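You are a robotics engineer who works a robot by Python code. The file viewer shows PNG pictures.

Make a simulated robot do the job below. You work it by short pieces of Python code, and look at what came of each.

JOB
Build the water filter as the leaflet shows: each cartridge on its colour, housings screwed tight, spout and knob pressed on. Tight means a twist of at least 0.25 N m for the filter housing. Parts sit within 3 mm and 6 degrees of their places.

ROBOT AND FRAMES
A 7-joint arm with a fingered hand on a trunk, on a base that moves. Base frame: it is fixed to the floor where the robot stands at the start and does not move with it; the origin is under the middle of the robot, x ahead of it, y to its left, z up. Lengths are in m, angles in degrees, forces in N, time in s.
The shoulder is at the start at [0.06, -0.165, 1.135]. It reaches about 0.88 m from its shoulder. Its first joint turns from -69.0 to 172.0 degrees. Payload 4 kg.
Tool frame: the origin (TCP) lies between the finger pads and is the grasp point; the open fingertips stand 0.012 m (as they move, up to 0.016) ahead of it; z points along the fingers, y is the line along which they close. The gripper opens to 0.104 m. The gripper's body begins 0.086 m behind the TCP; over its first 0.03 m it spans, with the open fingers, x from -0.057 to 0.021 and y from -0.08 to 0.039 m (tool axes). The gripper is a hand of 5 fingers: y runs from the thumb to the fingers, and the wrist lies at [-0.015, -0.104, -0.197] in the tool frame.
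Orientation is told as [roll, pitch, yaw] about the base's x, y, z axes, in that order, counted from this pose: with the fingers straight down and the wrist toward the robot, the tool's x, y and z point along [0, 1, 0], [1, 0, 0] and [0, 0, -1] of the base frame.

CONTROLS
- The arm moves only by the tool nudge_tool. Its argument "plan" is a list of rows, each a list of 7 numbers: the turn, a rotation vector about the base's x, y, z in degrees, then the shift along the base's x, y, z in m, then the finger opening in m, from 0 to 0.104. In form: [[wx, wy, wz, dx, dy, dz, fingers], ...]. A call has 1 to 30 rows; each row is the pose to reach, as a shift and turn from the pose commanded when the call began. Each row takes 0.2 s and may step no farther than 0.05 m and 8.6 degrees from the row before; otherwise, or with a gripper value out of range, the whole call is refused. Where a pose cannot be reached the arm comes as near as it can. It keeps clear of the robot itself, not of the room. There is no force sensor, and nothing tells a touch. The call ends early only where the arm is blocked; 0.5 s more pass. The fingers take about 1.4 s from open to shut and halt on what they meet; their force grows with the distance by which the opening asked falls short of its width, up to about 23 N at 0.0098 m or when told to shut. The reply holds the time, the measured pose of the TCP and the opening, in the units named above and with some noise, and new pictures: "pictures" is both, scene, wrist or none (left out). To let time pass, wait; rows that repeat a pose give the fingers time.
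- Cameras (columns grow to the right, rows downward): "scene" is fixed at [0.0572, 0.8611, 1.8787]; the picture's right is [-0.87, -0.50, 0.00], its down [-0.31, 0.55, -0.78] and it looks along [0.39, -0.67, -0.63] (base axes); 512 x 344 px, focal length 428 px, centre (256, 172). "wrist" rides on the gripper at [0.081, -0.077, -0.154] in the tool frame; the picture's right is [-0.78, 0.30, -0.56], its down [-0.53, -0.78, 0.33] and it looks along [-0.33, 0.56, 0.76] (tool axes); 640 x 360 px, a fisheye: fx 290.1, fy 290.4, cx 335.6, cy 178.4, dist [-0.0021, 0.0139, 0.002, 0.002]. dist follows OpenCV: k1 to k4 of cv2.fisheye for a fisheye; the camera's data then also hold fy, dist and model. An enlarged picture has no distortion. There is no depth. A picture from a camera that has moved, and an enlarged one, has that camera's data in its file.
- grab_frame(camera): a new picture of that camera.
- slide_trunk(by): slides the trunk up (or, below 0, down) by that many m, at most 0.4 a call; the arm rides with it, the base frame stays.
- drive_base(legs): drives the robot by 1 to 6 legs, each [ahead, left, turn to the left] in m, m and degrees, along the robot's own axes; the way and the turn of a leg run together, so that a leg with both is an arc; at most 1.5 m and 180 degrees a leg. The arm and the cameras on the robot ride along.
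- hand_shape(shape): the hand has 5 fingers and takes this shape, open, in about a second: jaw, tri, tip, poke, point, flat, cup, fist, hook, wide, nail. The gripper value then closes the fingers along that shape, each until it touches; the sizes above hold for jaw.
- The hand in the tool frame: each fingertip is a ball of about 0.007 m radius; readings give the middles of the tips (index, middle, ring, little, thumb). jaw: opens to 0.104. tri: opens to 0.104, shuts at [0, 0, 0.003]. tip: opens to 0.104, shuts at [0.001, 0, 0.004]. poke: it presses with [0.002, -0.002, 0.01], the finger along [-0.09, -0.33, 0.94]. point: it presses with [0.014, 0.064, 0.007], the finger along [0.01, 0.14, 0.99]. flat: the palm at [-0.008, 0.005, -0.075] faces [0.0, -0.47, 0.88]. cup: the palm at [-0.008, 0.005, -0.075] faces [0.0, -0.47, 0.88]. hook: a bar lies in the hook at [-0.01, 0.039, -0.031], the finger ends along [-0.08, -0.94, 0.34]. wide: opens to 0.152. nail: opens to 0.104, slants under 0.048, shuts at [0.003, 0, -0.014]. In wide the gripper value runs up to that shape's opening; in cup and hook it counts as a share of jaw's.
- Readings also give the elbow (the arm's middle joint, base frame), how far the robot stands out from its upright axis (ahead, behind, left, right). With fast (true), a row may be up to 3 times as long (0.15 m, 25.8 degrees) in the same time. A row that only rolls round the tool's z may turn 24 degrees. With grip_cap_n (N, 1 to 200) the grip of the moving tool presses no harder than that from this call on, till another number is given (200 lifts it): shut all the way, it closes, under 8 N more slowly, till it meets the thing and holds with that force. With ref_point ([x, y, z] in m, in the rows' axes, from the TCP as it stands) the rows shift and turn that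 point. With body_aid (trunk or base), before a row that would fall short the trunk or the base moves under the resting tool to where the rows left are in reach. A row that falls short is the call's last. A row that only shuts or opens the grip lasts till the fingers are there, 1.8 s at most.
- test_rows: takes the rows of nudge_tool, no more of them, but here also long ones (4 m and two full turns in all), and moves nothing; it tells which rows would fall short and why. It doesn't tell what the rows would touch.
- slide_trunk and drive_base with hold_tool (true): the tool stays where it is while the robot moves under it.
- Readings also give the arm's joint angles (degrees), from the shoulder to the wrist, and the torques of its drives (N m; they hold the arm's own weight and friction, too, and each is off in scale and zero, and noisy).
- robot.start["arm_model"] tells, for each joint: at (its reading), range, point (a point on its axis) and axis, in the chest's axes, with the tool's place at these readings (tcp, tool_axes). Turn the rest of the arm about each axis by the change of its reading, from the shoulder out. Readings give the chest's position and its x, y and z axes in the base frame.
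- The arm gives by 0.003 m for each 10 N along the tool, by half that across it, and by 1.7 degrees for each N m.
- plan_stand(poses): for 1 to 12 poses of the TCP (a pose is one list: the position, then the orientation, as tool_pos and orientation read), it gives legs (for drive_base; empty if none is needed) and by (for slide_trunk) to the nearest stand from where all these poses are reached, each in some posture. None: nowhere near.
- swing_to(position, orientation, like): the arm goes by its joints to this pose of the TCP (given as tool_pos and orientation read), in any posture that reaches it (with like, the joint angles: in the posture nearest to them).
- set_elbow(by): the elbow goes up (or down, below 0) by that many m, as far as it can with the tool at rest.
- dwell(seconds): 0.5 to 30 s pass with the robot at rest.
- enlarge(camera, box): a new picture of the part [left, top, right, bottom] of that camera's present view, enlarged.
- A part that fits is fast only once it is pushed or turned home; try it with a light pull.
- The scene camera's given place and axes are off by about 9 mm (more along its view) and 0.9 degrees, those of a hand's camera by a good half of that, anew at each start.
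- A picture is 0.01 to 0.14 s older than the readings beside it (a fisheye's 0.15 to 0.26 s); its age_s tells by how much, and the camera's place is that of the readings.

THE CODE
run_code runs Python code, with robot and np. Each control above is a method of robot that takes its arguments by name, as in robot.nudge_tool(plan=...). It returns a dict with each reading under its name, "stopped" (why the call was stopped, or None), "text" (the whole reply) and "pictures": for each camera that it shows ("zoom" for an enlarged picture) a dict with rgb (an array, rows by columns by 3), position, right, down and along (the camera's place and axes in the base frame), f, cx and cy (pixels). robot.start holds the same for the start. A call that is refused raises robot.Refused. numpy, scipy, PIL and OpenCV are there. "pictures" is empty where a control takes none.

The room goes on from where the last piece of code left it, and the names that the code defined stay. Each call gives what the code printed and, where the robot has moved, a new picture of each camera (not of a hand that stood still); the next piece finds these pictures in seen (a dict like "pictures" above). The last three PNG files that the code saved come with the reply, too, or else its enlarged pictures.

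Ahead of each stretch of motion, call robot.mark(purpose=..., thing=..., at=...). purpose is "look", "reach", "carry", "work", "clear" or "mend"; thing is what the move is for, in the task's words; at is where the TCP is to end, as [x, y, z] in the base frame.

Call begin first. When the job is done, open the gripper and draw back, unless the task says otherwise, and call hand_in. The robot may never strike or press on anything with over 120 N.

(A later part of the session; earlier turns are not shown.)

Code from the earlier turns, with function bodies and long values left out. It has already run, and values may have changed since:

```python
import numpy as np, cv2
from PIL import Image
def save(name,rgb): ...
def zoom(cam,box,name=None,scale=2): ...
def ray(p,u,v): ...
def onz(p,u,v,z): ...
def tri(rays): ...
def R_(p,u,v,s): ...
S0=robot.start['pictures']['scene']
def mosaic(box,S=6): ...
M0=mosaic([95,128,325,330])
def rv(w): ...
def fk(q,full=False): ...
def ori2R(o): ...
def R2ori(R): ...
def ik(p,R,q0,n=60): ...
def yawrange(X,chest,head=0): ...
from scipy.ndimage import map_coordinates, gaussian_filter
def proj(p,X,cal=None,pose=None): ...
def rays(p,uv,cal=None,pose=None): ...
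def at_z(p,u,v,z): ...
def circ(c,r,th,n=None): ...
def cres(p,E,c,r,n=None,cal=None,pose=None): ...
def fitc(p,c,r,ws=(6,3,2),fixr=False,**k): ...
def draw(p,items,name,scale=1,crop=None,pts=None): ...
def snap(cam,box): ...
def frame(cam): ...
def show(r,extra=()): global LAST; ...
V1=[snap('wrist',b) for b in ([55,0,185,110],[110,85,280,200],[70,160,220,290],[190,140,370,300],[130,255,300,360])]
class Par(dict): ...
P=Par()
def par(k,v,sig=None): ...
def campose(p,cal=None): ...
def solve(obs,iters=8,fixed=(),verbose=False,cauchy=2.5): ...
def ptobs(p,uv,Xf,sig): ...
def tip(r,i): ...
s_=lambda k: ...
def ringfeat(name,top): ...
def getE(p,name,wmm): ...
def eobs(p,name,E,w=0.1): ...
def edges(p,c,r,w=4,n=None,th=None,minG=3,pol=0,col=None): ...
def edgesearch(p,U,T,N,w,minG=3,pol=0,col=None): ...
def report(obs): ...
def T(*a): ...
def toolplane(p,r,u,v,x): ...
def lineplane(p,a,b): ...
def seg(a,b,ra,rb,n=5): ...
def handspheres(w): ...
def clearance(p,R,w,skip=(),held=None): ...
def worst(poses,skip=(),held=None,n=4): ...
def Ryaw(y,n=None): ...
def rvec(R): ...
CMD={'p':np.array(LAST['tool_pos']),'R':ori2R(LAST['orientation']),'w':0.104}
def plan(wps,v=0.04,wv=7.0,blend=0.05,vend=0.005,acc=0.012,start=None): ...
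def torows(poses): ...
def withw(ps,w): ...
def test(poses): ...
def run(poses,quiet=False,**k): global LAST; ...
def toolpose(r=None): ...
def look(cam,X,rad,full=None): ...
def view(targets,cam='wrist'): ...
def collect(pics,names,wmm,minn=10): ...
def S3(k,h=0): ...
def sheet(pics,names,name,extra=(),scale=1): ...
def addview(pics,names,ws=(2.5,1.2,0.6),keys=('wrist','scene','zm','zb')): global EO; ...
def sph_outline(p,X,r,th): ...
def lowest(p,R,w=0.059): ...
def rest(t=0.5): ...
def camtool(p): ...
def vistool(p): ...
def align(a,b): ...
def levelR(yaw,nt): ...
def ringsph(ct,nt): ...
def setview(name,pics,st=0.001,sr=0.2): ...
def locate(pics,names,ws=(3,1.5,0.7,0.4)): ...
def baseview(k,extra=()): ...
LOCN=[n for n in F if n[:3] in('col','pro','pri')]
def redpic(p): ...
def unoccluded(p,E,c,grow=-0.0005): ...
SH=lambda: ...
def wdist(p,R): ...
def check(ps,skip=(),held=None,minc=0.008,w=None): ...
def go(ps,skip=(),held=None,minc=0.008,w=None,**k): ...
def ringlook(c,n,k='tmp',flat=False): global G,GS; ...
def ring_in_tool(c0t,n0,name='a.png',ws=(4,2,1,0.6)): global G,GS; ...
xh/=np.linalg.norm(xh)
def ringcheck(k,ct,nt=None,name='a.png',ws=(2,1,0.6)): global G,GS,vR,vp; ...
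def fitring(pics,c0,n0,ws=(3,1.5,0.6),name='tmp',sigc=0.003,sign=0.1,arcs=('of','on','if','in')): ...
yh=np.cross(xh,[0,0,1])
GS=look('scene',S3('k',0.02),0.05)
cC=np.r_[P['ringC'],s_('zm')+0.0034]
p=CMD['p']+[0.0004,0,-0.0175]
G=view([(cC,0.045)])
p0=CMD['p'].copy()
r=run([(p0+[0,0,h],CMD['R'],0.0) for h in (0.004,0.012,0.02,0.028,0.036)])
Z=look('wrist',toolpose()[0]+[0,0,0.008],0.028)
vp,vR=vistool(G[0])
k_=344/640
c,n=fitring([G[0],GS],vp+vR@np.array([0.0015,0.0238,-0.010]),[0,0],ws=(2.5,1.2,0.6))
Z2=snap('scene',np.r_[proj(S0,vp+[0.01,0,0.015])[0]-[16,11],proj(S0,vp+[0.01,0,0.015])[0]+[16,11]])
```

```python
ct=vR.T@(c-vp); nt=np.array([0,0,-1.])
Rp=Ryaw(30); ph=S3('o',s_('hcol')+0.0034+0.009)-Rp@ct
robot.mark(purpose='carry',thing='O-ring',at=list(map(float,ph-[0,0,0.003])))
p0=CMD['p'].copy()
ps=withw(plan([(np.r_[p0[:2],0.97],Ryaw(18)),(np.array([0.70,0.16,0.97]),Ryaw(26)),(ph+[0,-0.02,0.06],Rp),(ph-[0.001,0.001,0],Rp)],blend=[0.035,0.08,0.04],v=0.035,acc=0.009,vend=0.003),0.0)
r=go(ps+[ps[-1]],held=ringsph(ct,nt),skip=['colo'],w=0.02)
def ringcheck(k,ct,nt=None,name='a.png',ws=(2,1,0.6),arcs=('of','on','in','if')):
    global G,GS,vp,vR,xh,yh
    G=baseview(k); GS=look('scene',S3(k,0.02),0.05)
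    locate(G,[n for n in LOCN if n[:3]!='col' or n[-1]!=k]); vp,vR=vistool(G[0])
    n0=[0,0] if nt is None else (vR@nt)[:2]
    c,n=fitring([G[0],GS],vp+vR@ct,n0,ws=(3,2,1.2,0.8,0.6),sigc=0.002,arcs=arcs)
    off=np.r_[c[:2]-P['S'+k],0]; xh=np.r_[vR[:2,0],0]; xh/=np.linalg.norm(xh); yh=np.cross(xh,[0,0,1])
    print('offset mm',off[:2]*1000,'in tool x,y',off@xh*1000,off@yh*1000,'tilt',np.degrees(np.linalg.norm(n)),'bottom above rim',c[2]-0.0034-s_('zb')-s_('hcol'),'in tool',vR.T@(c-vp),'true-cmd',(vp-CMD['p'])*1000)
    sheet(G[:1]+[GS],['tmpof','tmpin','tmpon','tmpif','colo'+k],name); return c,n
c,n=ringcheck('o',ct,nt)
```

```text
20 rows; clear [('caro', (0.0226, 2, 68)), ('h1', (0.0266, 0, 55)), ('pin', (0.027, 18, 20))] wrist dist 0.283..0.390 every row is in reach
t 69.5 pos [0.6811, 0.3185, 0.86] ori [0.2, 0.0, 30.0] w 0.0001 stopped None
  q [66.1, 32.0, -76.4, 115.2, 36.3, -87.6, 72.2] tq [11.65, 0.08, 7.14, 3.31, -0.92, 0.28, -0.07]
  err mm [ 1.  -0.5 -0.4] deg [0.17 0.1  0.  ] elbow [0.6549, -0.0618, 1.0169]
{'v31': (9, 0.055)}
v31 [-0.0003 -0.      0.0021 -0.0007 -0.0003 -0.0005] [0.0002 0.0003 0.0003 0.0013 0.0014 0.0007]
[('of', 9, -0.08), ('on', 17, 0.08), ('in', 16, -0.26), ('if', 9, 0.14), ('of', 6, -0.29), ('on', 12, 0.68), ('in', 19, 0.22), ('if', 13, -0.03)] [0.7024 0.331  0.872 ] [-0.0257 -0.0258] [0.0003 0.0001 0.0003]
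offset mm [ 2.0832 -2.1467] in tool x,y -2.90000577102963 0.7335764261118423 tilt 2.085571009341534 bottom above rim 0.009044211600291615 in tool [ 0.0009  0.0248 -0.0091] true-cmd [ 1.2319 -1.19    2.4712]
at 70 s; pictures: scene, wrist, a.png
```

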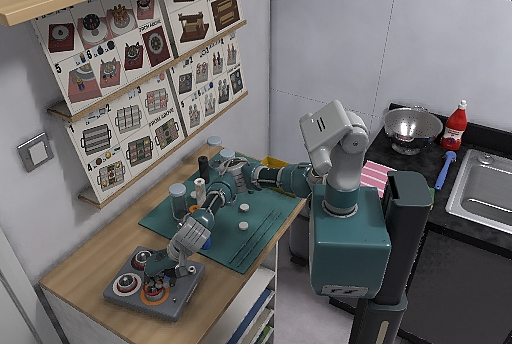

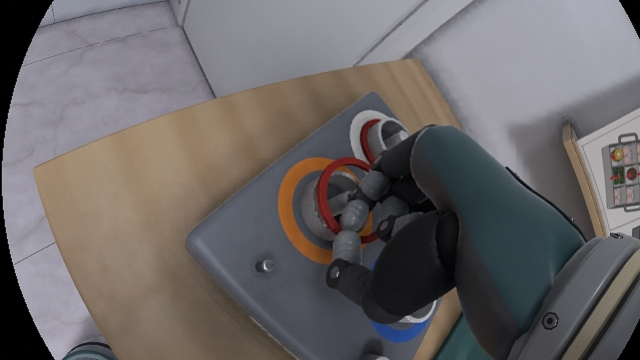

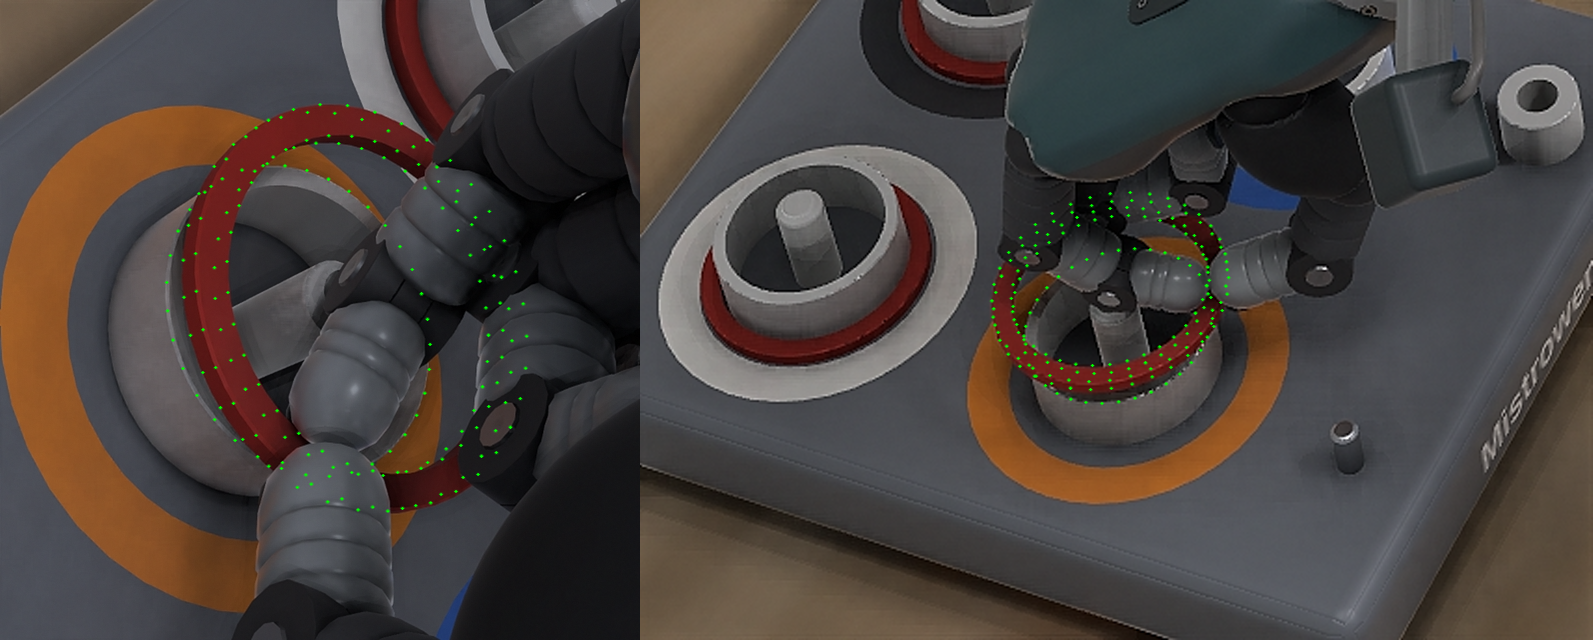

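```python
def redpic(p):
    q={k:v for k,v in p.items() if k!='_g'}; a=p['rgb'].astype(np.float32); a=gaussian_filter(a,(0.5,0.5,0))
    red=(a[...,0]-a[...,1]-1.3*np.maximum(a[...,1]-a[...,2],0))/(a[...,0]+a[...,1]+10)
    red=np.clip((red-0.03)/0.42,0,1)*100
    q['_g']=gaussian_filter(np.stack([red,0*red,0*red],-1),(0.8,0.8,0)); return q
_uo=unoccluded
def unoccluded(p,E,c,grow=-0.0005):
    if LAST['shape']=='nail' and 'tool' in p and len(E):
        tp,tR,w=p['tool']; S=np.array(seg((.004,.006,-.013),(.003,.0215,-.018),.0075,.0075,4)+seg((.003,.0215,-.018),(.002,.039,-.034),.008,.009,4)+seg((.002,.039,-.034),(.008,.03,-.085),.009,.012)+seg((.003,-.01,-.0145),(.003,-.033,-.019),.0085,.009,4)+seg((.003,-.033,-.019),(0,-.035,-.05),.009,.012)+seg((-.009,.008,-.033),(-.009,.03,-.04),.008,.009))
        S=np.vstack([S,handspheres(0.0)[25:(-9 if p['cam']=='wrist' else None)]])
        X=S[:,:3]@tR.T+tp; o,d=rays(p,E); Y=X-o; t=d@Y.T; dist2=(Y**2).sum(1)[None]-t**2
        return E[~((dist2<S[:,3]**2)&(t>0)).any(1)]
    return _uo(p,E,c,grow)
c,n=ringcheck('o',np.array([0.001,0.0246,-0.0093]),nt)
```

```text
{'v32': (9, 0.054)}
v32 [-0.0004 -0.      0.0021 -0.0007 -0.0003 -0.0005] [0.0002 0.0003 0.0003 0.0013 0.0014 0.0008]
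[('of', 8, -0.04), ('on', 20, 0.06), ('in', 19, -0.25), ('if', 7, 0.11), ('of', 9, -0.18), ('on', 17, 0.48), ('in', 22, 0.05), ('if', 9, -0.09)] [0.7025 0.331  0.8718] [-0.025  -0.0333] [0.0002 0.0001 0.0003]
offset mm [ 2.1712 -2.1826] in tool x,y -2.9750419468358937 0.7918797264664464 tilt 2.385323166468708 bottom above rim 0.008803615706572784 in tool [ 0.0008  0.0249 -0.0089] true-cmd [ 1.2313 -1.1873  2.4731]
at 70 s; pictures: a.png
```

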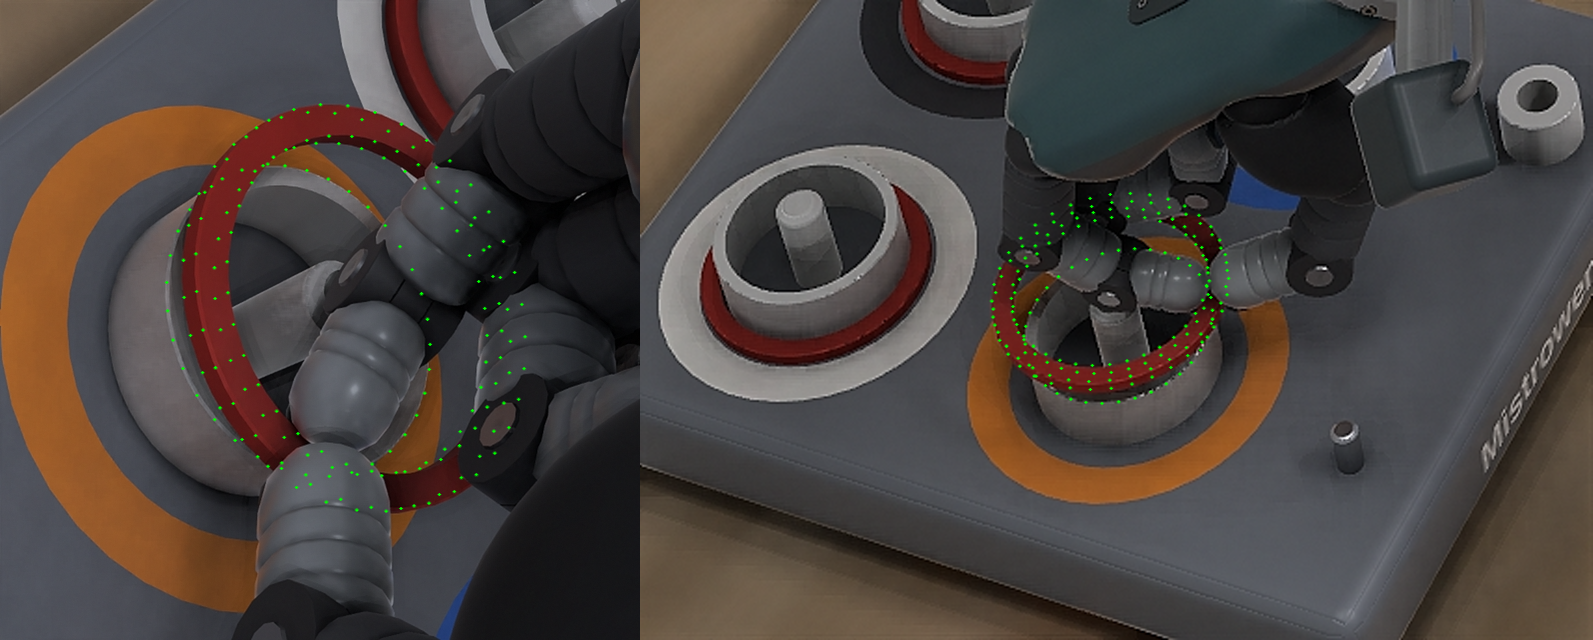

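```python
ct=vR.T@(c-vp); nn=rv([-n[1],n[0],0])[:,2]; nt=vR.T@nn
dR=align(nn,[0,0,1]); dR=rv(rvec(dR)*0.8)
cd=S3('o',s_('hcol')+0.0034+0.0042); dp=(cd-dR@vR@ct)-vp; print(dp)
p=CMD['p']+dp; R=dR@CMD['R']
r=run([(CMD['p']+dp*[.6,.6,.4],rv(rvec(dR)*.5)@CMD['R'],0.0),(p,R,0.0),(p,R,0.0),(p,R,0.0)],grip_cap_n=2.5); print(r['fingertips'])
c,n=ringcheck('o',ct,nt)
```

```text
[-0.0023  0.002  -0.0038]
t 70.7 pos [0.6795, 0.3218, 0.8592] ori [-0.5, 1.1, 30.0] w 0.0001 stopped None
  q [66.4, 30.9, -76.4, 114.1, 37.3, -88.5, 71.7] tq [10.4, 0.75, 5.87, 2.72, -0.2, 0.11, -0.06]
  err mm [1.7 0.8 2.6] deg [ 0.54 -0.44  0.01] elbow [0.6536, -0.0533, 1.0167]
[[0.0041, 0.005, -0.0142], [-0.0078, -0.0041, -0.054], [-0.0254, -0.0058, -0.0618], [-0.0362, -0.0065, -0.0667], [0.0022, -0.01, -0.0138]]
{'v33': (9, 0.055)}
v33 [ 0.0007 -0.0004  0.0003 -0.0002  0.0001  0.0003] [0.0002 0.0003 0.0003 0.0013 0.0014 0.0008]
[('of', 7, -0.06), ('on', 20, 0.11), ('in', 20, -0.08), ('if', 7, 0.05), ('of', 6, 0.18), ('on', 25, 0.1), ('in', 18, -0.25), ('if', 8, 0.38)] [0.6997 0.3341 0.873 ] [-0.115  -0.0676] [0.0002 0.0001 0.0004]
offset mm [-0.6264  0.9737] in tool x,y 1.1564110620144235 -0.05651144061240983 tilt 7.644402381898973 bottom above rim 0.0100457775491371 in tool [ 0.0016  0.0234 -0.0135] true-cmd [ 2.2904 -0.1686  3.4402]
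at 71 s; pictures: scene, wrist, a.png
```

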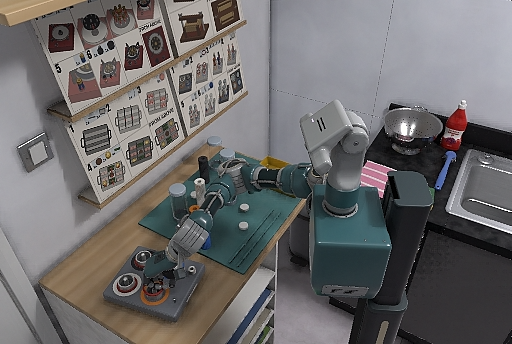

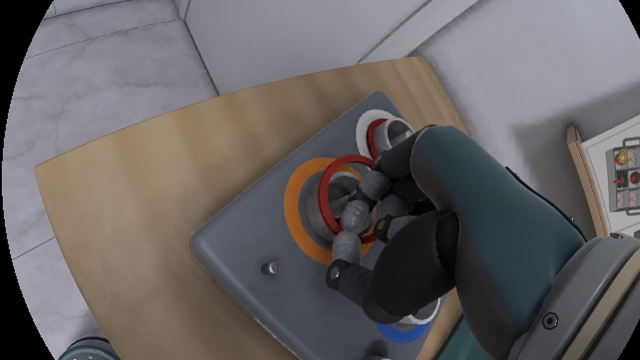

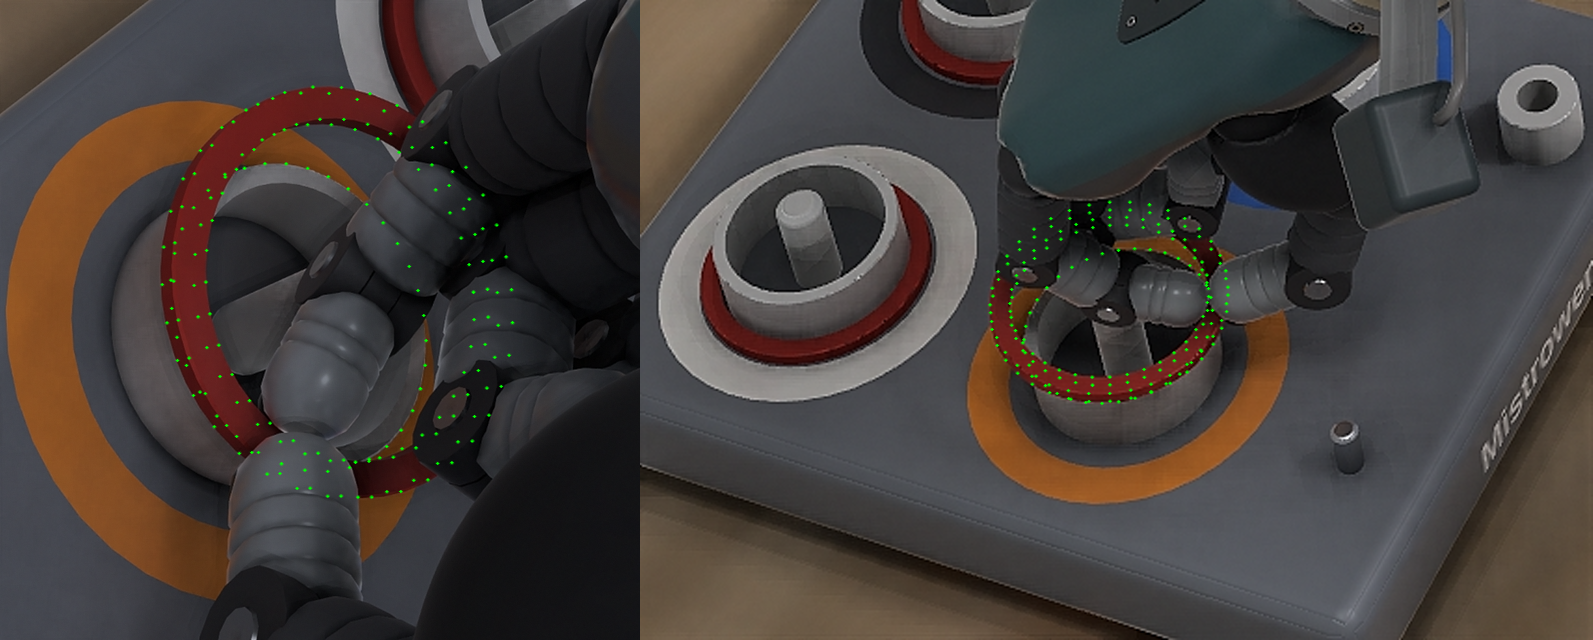

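```python
ct=vR.T@(c-vp); nn=rv([-n[1],n[0],0])[:,2]; nt=vR.T@nn
p=CMD['p']+[0,0,0.0016]-xh*0.0011
r=run([(p,CMD['R'],0.0)]*3); print(r['fingertips'])
c,n=ringcheck('o',ct,nt)
```

```text
t 71.4 pos [0.6781, 0.3204, 0.8589] ori [-0.5, 1.3, 30.0] w 0.0001 stopped None
  q [66.4, 31.1, -76.4, 114.3, 37.5, -88.6, 71.7] tq [11.01, 1.27, 6.46, 2.86, -0.42, 0.1, -0.06]
  err mm [-0.2  0.4  0.7] deg [ 0.44 -0.27  0.  ] elbow [0.6553, -0.0509, 1.015]
[[0.0041, 0.005, -0.0142], [-0.0078, -0.0041, -0.054], [-0.0256, -0.006, -0.06], [-0.0369, -0.0065, -0.0652], [0.002, -0.0097, -0.0154]]
{'v34': (9, 0.048)}
v34 [ 0.0014 -0.0011  0.0001 -0.0006 -0.002  -0.0012] [0.0002 0.0003 0.0003 0.0013 0.0014 0.0008]
[('of', 7, -0.08), ('on', 20, 0.09), ('in', 19, -0.12), ('if', 7, 0.07), ('of', 8, 0.05), ('on', 25, 0.21), ('in', 18, -0.26), ('if', 8, 0.25)] [0.6997 0.3331 0.8719] [-0.067  -0.0303] [0.0002 0.0001 0.0004]
offset mm [-0.6467 -0.0085] in tool x,y 0.3159283791824838 -0.564314010290703 tilt 4.214949101407361 bottom above rim 0.008927730385166973 in tool [ 0.0014  0.0239 -0.0122] true-cmd [ 1.2313 -0.3071  2.1014]
at 71 s; pictures: scene, wrist, a.png
```

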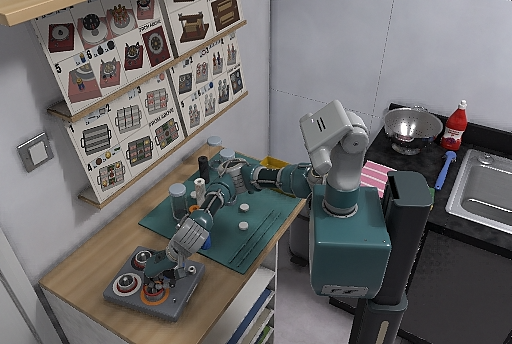

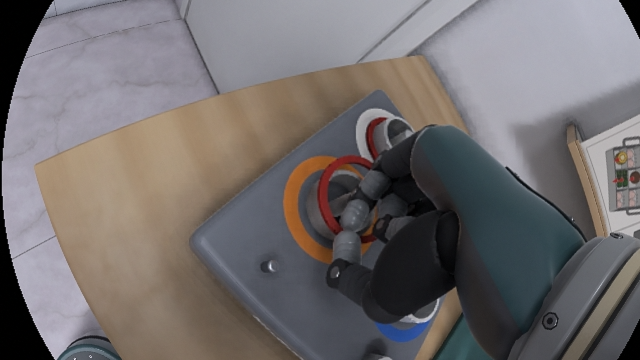

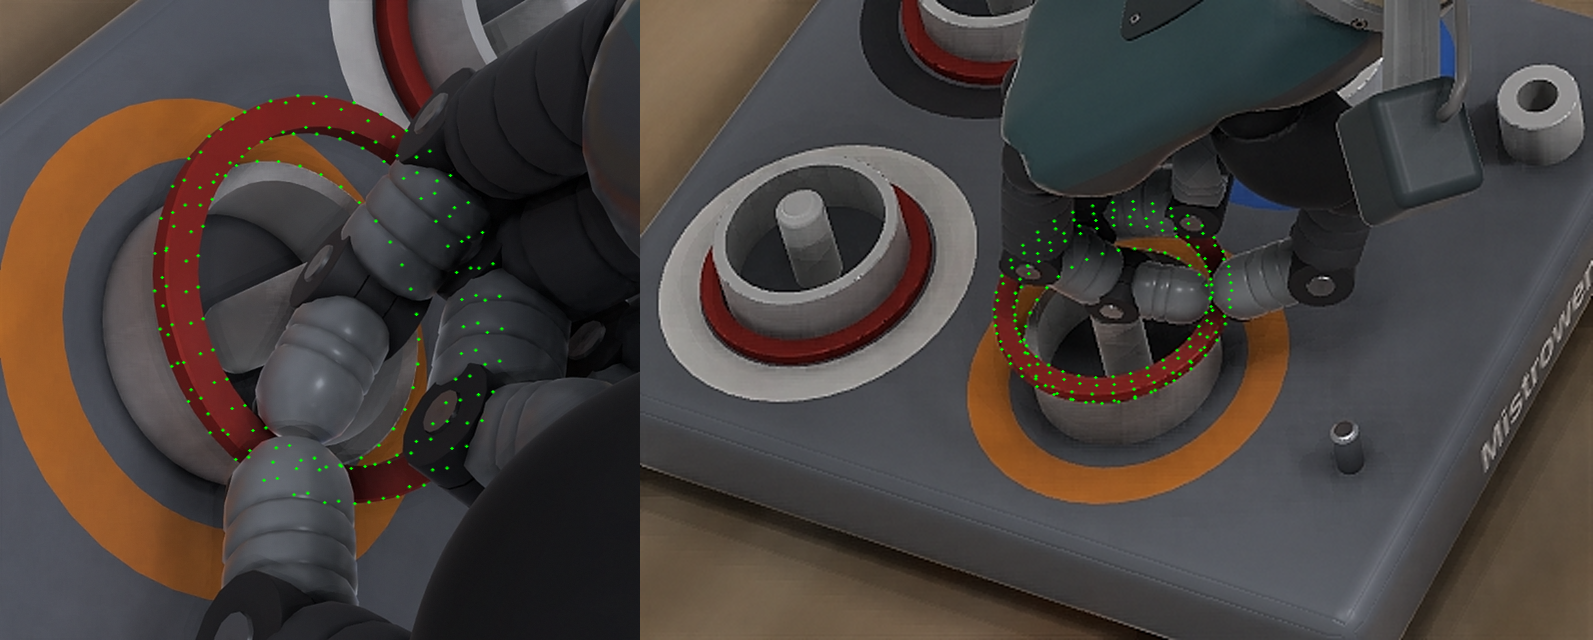

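```python
robot.mark(purpose='clear',thing='O-ring',at=list(map(float,CMD['p']+[0,0,0.035])))
p0=CMD['p'].copy()
r=run([(p0,CMD['R'],0.015)]+withw(plan([(p0+[0,0,0.035],CMD['R'])],v=0.02,acc=0.008,vend=0.01),0.015),grip_cap_n=12); print(r['fingertips'])
G=baseview('o'); GS=look('scene',S3('o',0.02),0.05); sheet(G[:1]+[GS],[],'a.png')
```

```text
t 73.8 pos [0.679, 0.3196, 0.8947] ori [-0.5, 1.4, 30.0] w 0.016 stopped None
  q [70.0, 30.9, -74.5, 115.4, 41.8, -91.6, 71.3] tq [11.88, -0.76, 7.25, 2.2, -0.86, 0.27, -0.07]
  err mm [ 0.7 -0.4  1.5] deg [ 0.39 -0.18  0.  ] elbow [0.6639, -0.0496, 1.0341]
[[0.0033, 0.0146, -0.0124], [-0.0096, -0.0041, -0.047], [-0.0254, -0.007, -0.0555], [-0.0362, -0.0083, -0.0619], [0.0017, -0.0162, -0.015]]
at 74 s; pictures: scene, wrist, a.png
```

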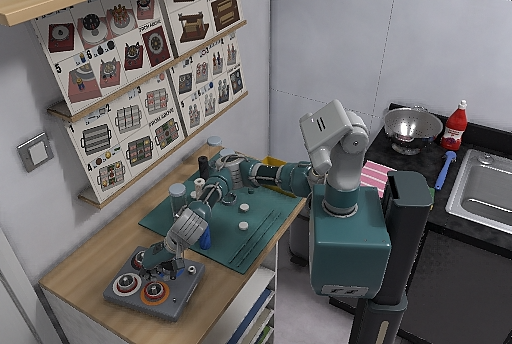

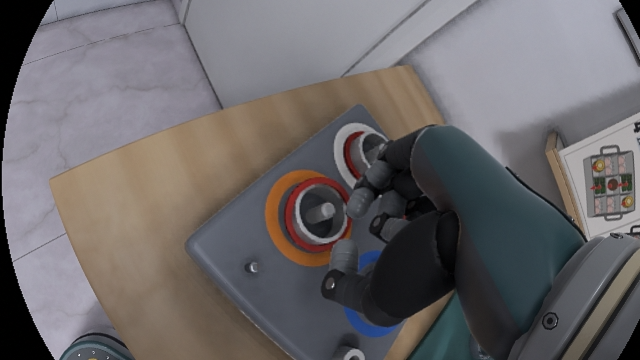

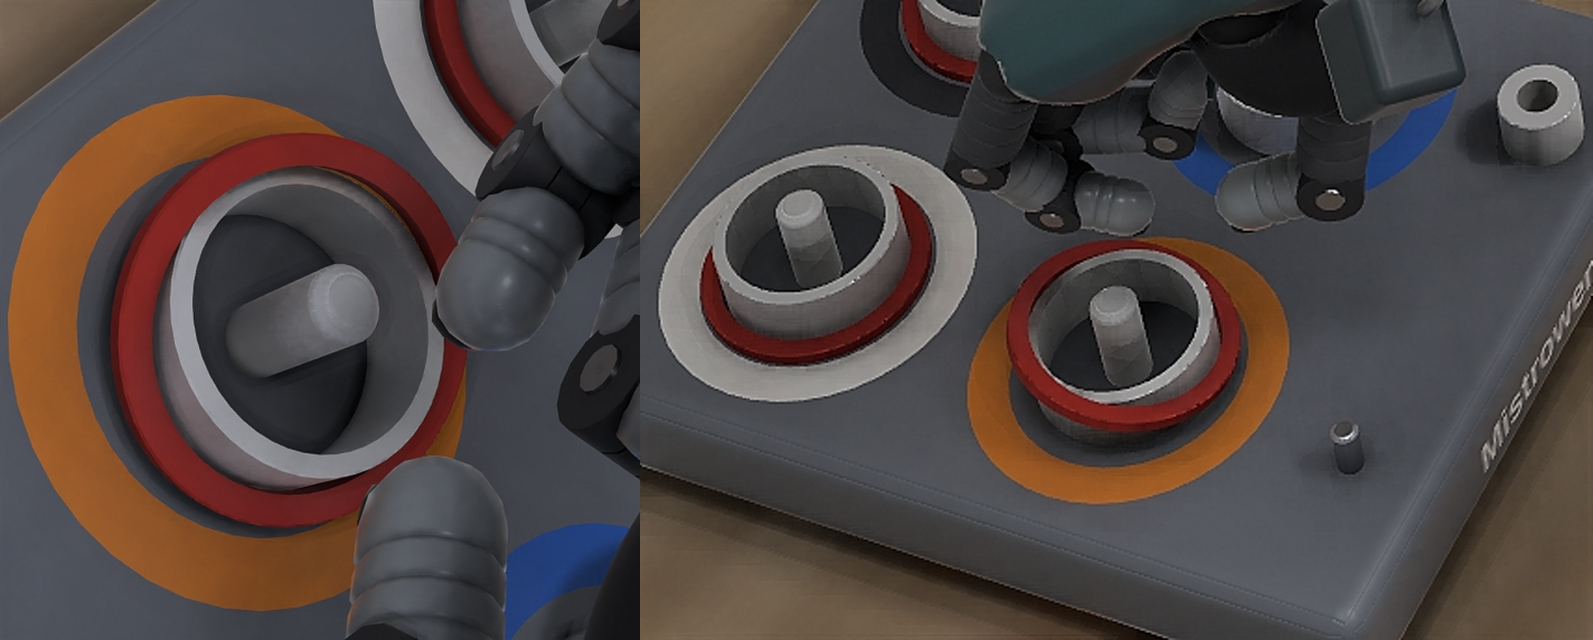

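```python
locate(G,[n for n in LOCN if n[:3]!='col' or n[-1]!='o']); vp,vR=vistool(G[0])
c,n=fitring([G[0],GS],S3('o',0.016)-yh*0.001,-yh[:2]*0.27,ws=(5,3,2,1.2,0.8),sigc=0.003,arcs=('of','on','in'))
print('tilt',np.degrees(np.linalg.norm(n)),'low side azimuth',np.degrees(np.arctan2(n[1],n[0])),'offset',(c-S3('o'))*1000)
sheet(G[:1]+[GS],['tmpof','tmpin','tmpon','tmpif'],'a.png')
```

```text
{'v35': (8, 0.038)}
v35 [ 0.0015 -0.     -0.0004 -0.0002 -0.0008  0.0009] [0.0003 0.0004 0.0004 0.0016 0.0015 0.0007]
[('of', 13, 0.01), ('on', 27, 0.16), ('in', 28, -0.14), ('of', 28, 0.03), ('on', 30, 0.28), ('in', 30, -0.12)] [0.6994 0.3321 0.857 ] [-0.2169 -0.2273] [0.0002 0.0001 0.0003]
tilt 18.00089566207583 low side azimuth -133.66412276469413 offset [-0.9528 -1.0389 14.9358]
at 74 s; pictures: a.png
```

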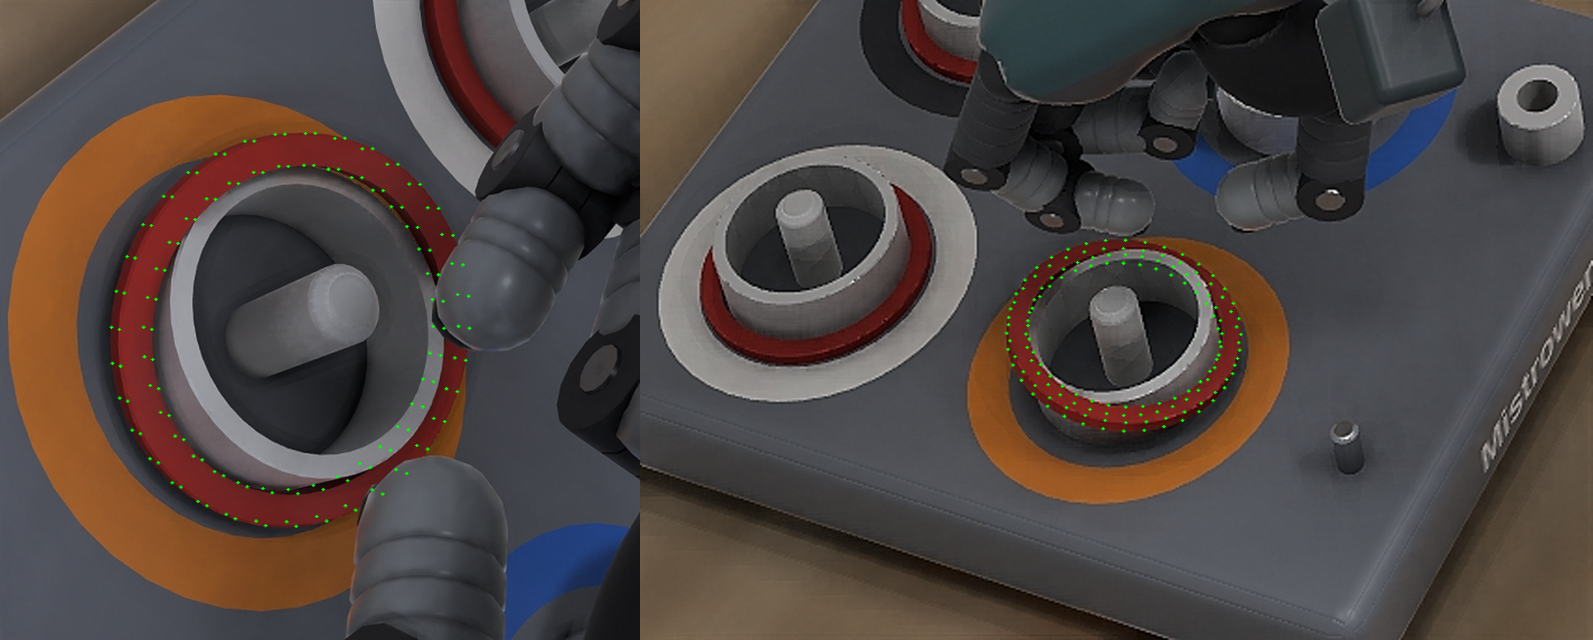

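```python
cO,nO=c.copy(),n.copy(); nn=rv([-n[1],n[0],0])[:,2]
robot.mark(purpose='mend',thing='O-ring',at=list(map(float,cO+nn*0.002)))
r=robot.slide_trunk(by=0.08); show(r,['elbow','chest position']); CMD['p']=CMD['p']+[0,0,0.08]
r=robot.hand_shape(shape='tip'); show(r,['fingertips']); CMD['w']=0.104
print(np.array(r['tool_pos'])-CMD['p'])
Rg=align(np.array([0,0,1.]),nn)@Ryaw(122)
pg=cO-Rg@np.array([0.0,-0.001,0.0022])
ph=pg+[0,0,0.012]
ps=withw(plan([(pg+[0,0,0.07],align(np.array([0,0,1.]),nn)@Ryaw(110)),(ph-[0.001,0,0.0015],Rg)],blend=0.03,v=0.03,wv=8,acc=0.01,vend=0.003),0.069)
r=go(ps+[ps[-1]],skip=['colo'],w=0.075); print(r['fingertips'])
c,n=ringcheck('o',Rg.T@(cO-ph),Rg.T@nn,arcs=('of','on','in'))
```

```text
t 75.3 pos [0.6797, 0.3197, 0.9728] ori [-0.5, 1.4, 30.0] w 0.0159 stopped None
  q [69.9, 30.9, -74.6, 115.3, 41.7, -91.4, 71.3] tq [12.26, 0.67, 7.59, 3.01, -0.73, 0.2, -0.05]
   elbow [0.6586, -0.0472, 1.1157]
   chest position [0.2161, 0.0987, 1.2141]
t 76.2 pos [0.6789, 0.3205, 0.9734] ori [-0.5, 1.4, 30.0] w 0.0954 stopped None
  q [70.0, 30.9, -74.6, 115.3, 41.7, -91.5, 71.3] tq [12.2, -0.33, 7.21, 2.54, -0.86, 0.25, -0.03]
   fingertips [[0.0003, 0.0557, 0.0028], [-0.0096, -0.0041, -0.047], [-0.0254, -0.007, -0.0555], [-0.0362, -0.0083, -0.0619], [0.0003, -0.0571, 0.0029]]
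[0.0006 0.0005 0.0002]
17 rows; clear [('colb', (0.0235, 14, 20)), ('pin', (0.0391, 16, 1)), ('colw', (0.057, 15, 20))] wrist dist 0.381..0.477 every row is in reach
t 80.1 pos [0.6983, 0.3313, 0.8705] ori [-17.4, -4.5, 122.5] w 0.0706 stopped None
  q [67.2, 39.5, -85.3, 94.8, 94.6, -41.6, -58.9] tq [12.15, 1.34, 7.57, 2.93, 0.41, 0.63, 0.0]
  err mm [ 0.9 -1.1  0.8] deg [ 0.05  0.12 -0.17] elbow [0.652, -0.0999, 1.1068]
[[0.0001, 0.0411, 0.0042], [-0.0096, -0.0041, -0.047], [-0.0248, -0.0067, -0.0553], [-0.0362, -0.0083, -0.0619], [-0.0001, -0.0429, 0.003]]
{'v36': (14, 0.05)}
v36 [ 0.001  -0.0007 -0.0002 -0.0008 -0.0022 -0.0008] [0.0001 0.0002 0.0002 0.0011 0.0009 0.0005]
[('of', 24, 0.01), ('on', 28, 0.19), ('in', 30, -0.13), ('of', 9, -0.13), ('on', 24, 0.25), ('in', 22, -0.18)] [0.6994 0.3321 0.8569] [-0.2198 -0.2207] [0.0001 0.0001 0.0001]
offset mm [-0.9423 -1.069 ] in tool x,y 1.3590543641831065 -0.4285283678042365 tilt 17.846830180215285 bottom above rim -0.006036295510319093 in tool [ 0.003  -0.0009  0.0138] true-cmd [ 1.0487 -1.305   1.326 ]
at 80 s; pictures: scene, wrist, a.png
```

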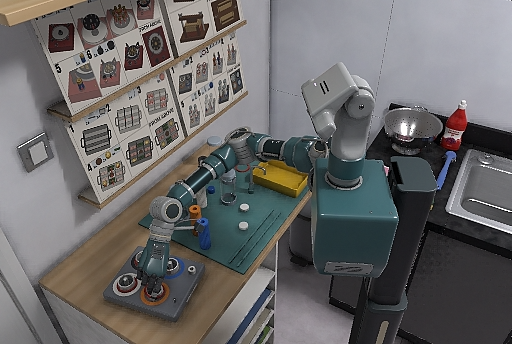

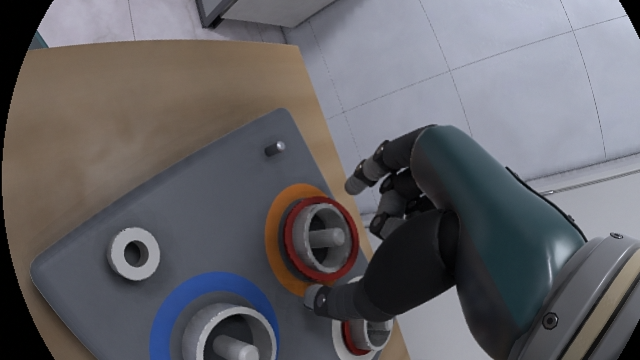

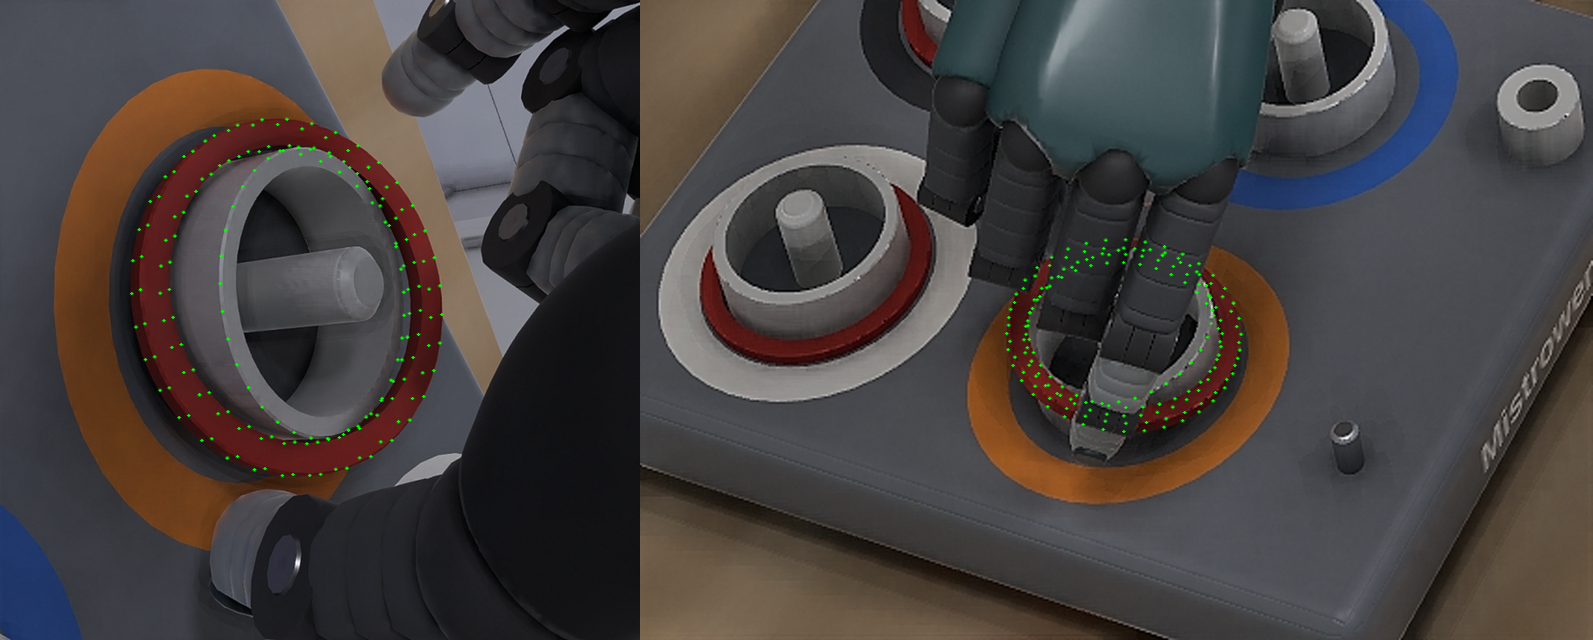

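```python
dp=vR@(vR.T@(c-vp)-np.array([0,-0.001,0.0020])); p=CMD['p']+dp
r=run(withw(plan([(p,CMD['R'])],v=0.006,acc=0.004,vend=0.0015),0.069)+[(p,CMD['R'],0.0)],grip_cap_n=5); print(r['fingertips'])
c,n=ringcheck('o',np.array([0,-0.001,0.002]),vR.T@nn,arcs=('of','on','in'))
```

```text
t 82.6 pos [0.6975, 0.3338, 0.8581] ori [-17.4, -4.5, 122.5] w 0.0537 stopped None
  q [66.0, 38.8, -85.3, 93.5, 94.4, -40.9, -60.0] tq [12.46, 2.13, 7.79, 3.13, 0.51, 0.49, -0.05]
  err mm [0.1 0.  0.5] deg [ 0.05  0.12 -0.17] elbow [0.6487, -0.0978, 1.0997]
[[0.0004, 0.0329, 0.0043], [-0.0092, -0.0043, -0.0514], [-0.0246, -0.007, -0.0591], [-0.0363, -0.0076, -0.0656], [0.0004, -0.035, 0.003]]
{'v37': (14, 0.052)}
v37 [ 0.0015 -0.0009 -0.0007 -0.0001  0.0004 -0.001 ] [0.0001 0.0001 0.0002 0.0011 0.0009 0.0005]
[('of', 15, -0.01), ('on', 22, 0.25), ('in', 23, -0.11), ('on', 24, 0.2), ('in', 20, -0.15)] [0.6994 0.332  0.8577] [-0.1921 -0.1924] [0.0001 0.0002 0.0002]
offset mm [-0.9318 -1.1713] in tool x,y 1.4027455484241456 -0.5219773319774421 tilt 15.57780349024581 bottom above rim -0.005298664550717983 in tool [ 0.0001 -0.0014  0.001 ] true-cmd [ 1.1669 -0.7851  1.1776]
at 83 s; pictures: scene, wrist, a.png
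```

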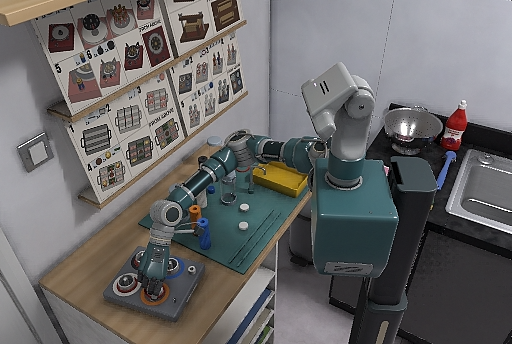

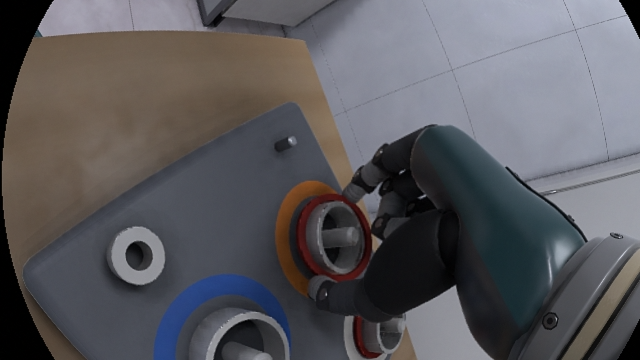

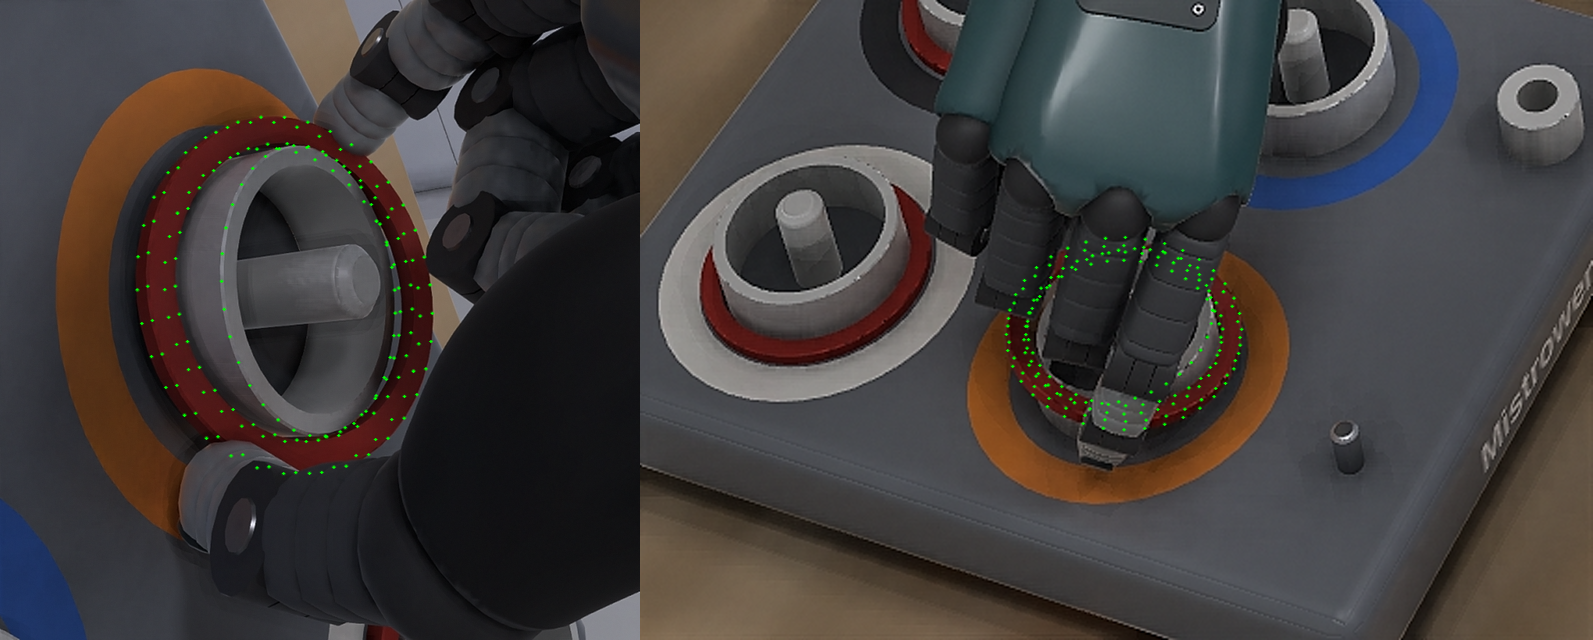

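```python
def seat(k,c,n,push=0.0011,down=0.009):
    nn=rv([-n[1],n[0],0])[:,2]; ct=vR.T@(c-vp); lo=np.r_[n,0]/np.linalg.norm(n)
    ndes=rv(np.cross([0,0,1],lo)*np.radians(4))[:,2]; dR=align(nn,ndes)
    cd=S3(k,0.0175+0.0034+0.0003)+lo*0.0002
    p1=CMD['p']+(cd-dR@vR@ct)-vp; R1=dR@CMD['R']
    ps=withw(plan([(p1,R1)],v=0.005,wv=3.5,acc=0.003,vend=0.002),0.0)
    p2=p1-lo*push
    ps+=[(p2+[0,0,-d],R1,0.0) for d in (0,0.0005,0.0018,0.0035,0.0055,down-0.0012,down)]
    return go(ps,skip=['col'+k],w=0.056)
r=seat('o',c,n); print(r['fingertips'])
G=view([(S3('o',0.012),0.045)]); GS=look('scene',S3('o',0.02),0.05); sheet(G+[GS],[],'a.png')
```

```text
12 rows; clear [('colb', (0.031, 0, 21)), ('pin', (0.0349, 0, 1)), ('colw', (0.0447, 11, 39))] wrist dist 0.486..0.516 every row is in reach
t 85.3 pos [0.7, 0.3352, 0.855] ori [-6.2, -1.9, 122.0] w 0.0524 stopped None
  q [68.8, 33.2, -86.1, 84.3, 102.3, -51.5, -59.8] tq [12.95, 0.18, 7.61, 2.26, 0.58, 0.5, -0.08]
  err mm [ 0.9 -0.5  0.9] deg [ 0.07  0.   -0.06] elbow [0.6586, -0.0658, 1.107]
[[0.0003, 0.0318, 0.0039], [-0.0089, -0.002, -0.057], [-0.0248, -0.0054, -0.0642], [-0.0367, -0.0066, -0.0687], [0.0004, -0.035, 0.003]]
at 85 s; pictures: scene, wrist, a.png
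```

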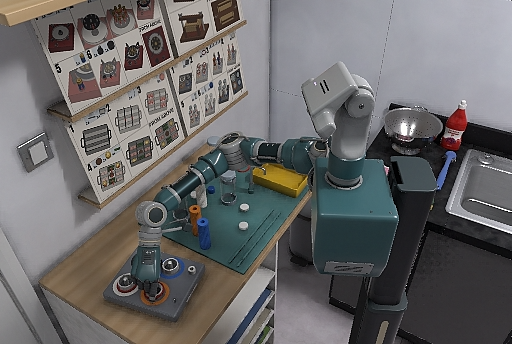

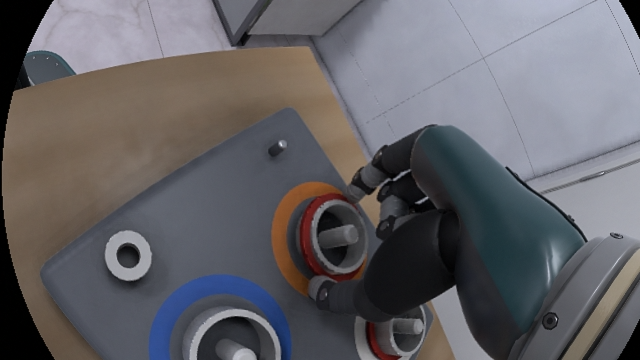

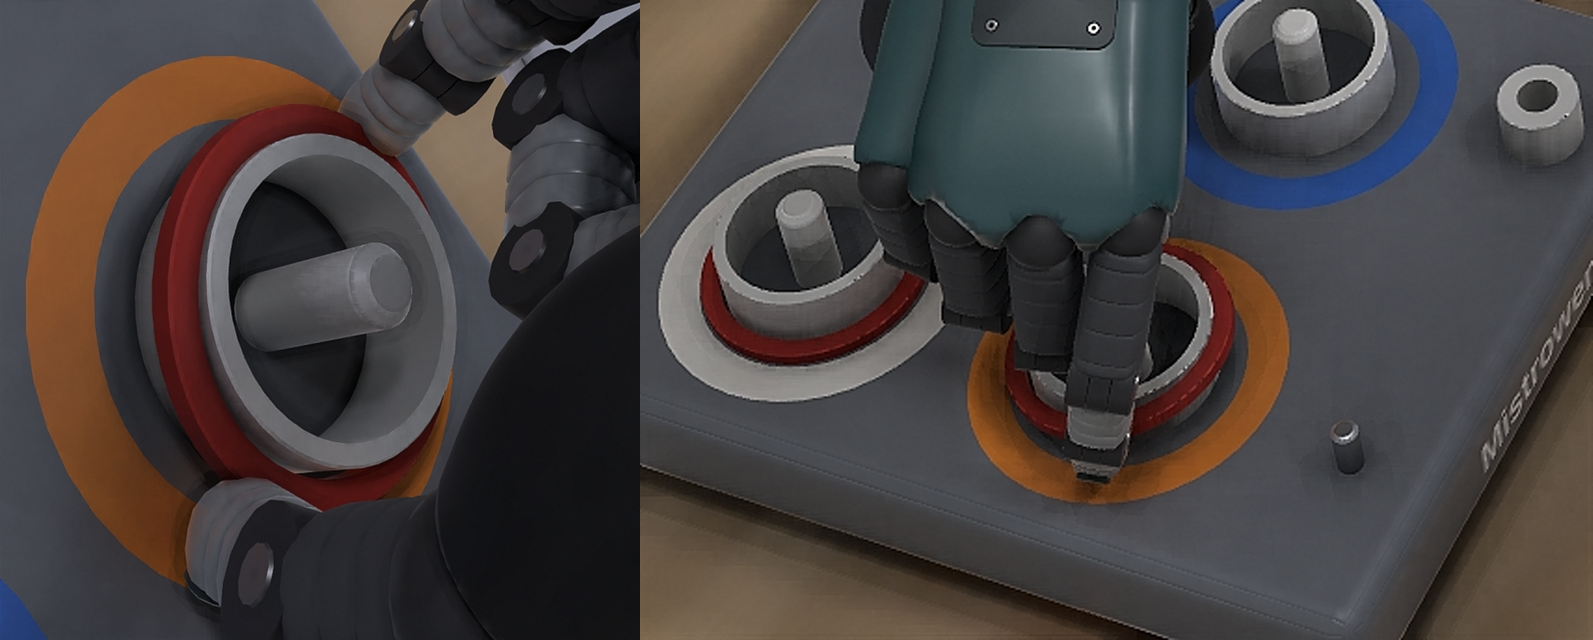

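```python
p0=CMD['p']+[0,0,-0.0015]
robot.mark(purpose='clear',thing='O-ring',at=[0.73,0.2,0.99])
ps=[(p0,CMD['R'],0.0),(p0,CMD['R'],0.068)]+withw(plan([(p0+[0,0,0.05],CMD['R']),(np.array([0.73,0.22,0.99]),Ryaw(70))],v=0.04,wv=8,acc=0.01,vend=0.015,start=(p0,CMD['R'])),0.068)
r=go(ps,skip=['colo'],w=0.068,grip_cap_n=12)
GS=look('scene',S3('o',0.02),0.08); G=view([(S3('o',0.01),0.05)]); sheet(G+[GS],[],'a.png')
cD=np.r_[P['ringD'],s_('zm')+0.0034]; print(cD)
for yaw in (-30,-15,0,10,20,30):
    R=Ryaw(yaw); print(yaw,worst([(cD-R[:,1]*0.027+[0,0,h-0.011],R,0.03) for h in (0,0.02,0.04,0.06,0.09,0.12)],n=4),round(wdist(cD-R[:,1]*0.027,R),3))
```

```text
13 rows; clear [('colb', (0.0292, 0, 20)), ('pin', (0.038, 1, 1)), ('colw', (0.0438, 1, 39))] wrist dist 0.397..0.518 every row is in reach
t 89.3 pos [0.732, 0.2204, 0.9894] ori [0.2, -0.3, 70.1] w 0.0682 stopped None
  q [84.8, 58.0, -87.9, 113.1, 79.1, -52.4, 12.4] tq [10.23, -0.36, 7.99, 0.45, 0.01, 0.56, -0.08]
  err mm [ 2.   0.4 -0.6] deg [0.35 0.09 0.1 ] elbow [0.6309, -0.1916, 1.1931]
[ 0.8029 -0.3285  0.8159]
-30 [('spout', (0.0126, 0, 64)), ('spout2', (0.0177, 0, 64)), ('tray', (0.0187, 0, 38)), ('h1', (0.0192, 0, 65))] 0.471
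-15 [('spout', (-0.0021, 0, 65)), ('spout2', (0.0152, 0, 65)), ('tray', (0.0156, 0, 26)), ('spout3', (0.034, 0, 65))] 0.483
0 [('spout', (0.0019, 0, 65)), ('spout2', (0.0073, 0, 65)), ('tray', (0.014, 0, 26)), ('spout3', (0.0193, 0, 65))] 0.504
10 [('tray', (0.0147, 0, 26)), ('spout', (0.0207, 0, 65)), ('spout2', (0.0213, 0, 65)), ('spout3', (0.0266, 0, 65))] 0.522
20 [('tray', (0.0169, 0, 26)), ('cap4', (0.038, 0, 34)), ('spout2', (0.0427, 0, 65)), ('h2', (0.0433, 0, 9))] 0.541
30 [('tray', (0.0205, 0, 26)), ('cap4', (0.0334, 0, 42)), ('h2', (0.0438, 2, 9)), ('h3', (0.0552, 0, 14))] 0.562
at 89 s; pictures: scene, wrist, a.png
```

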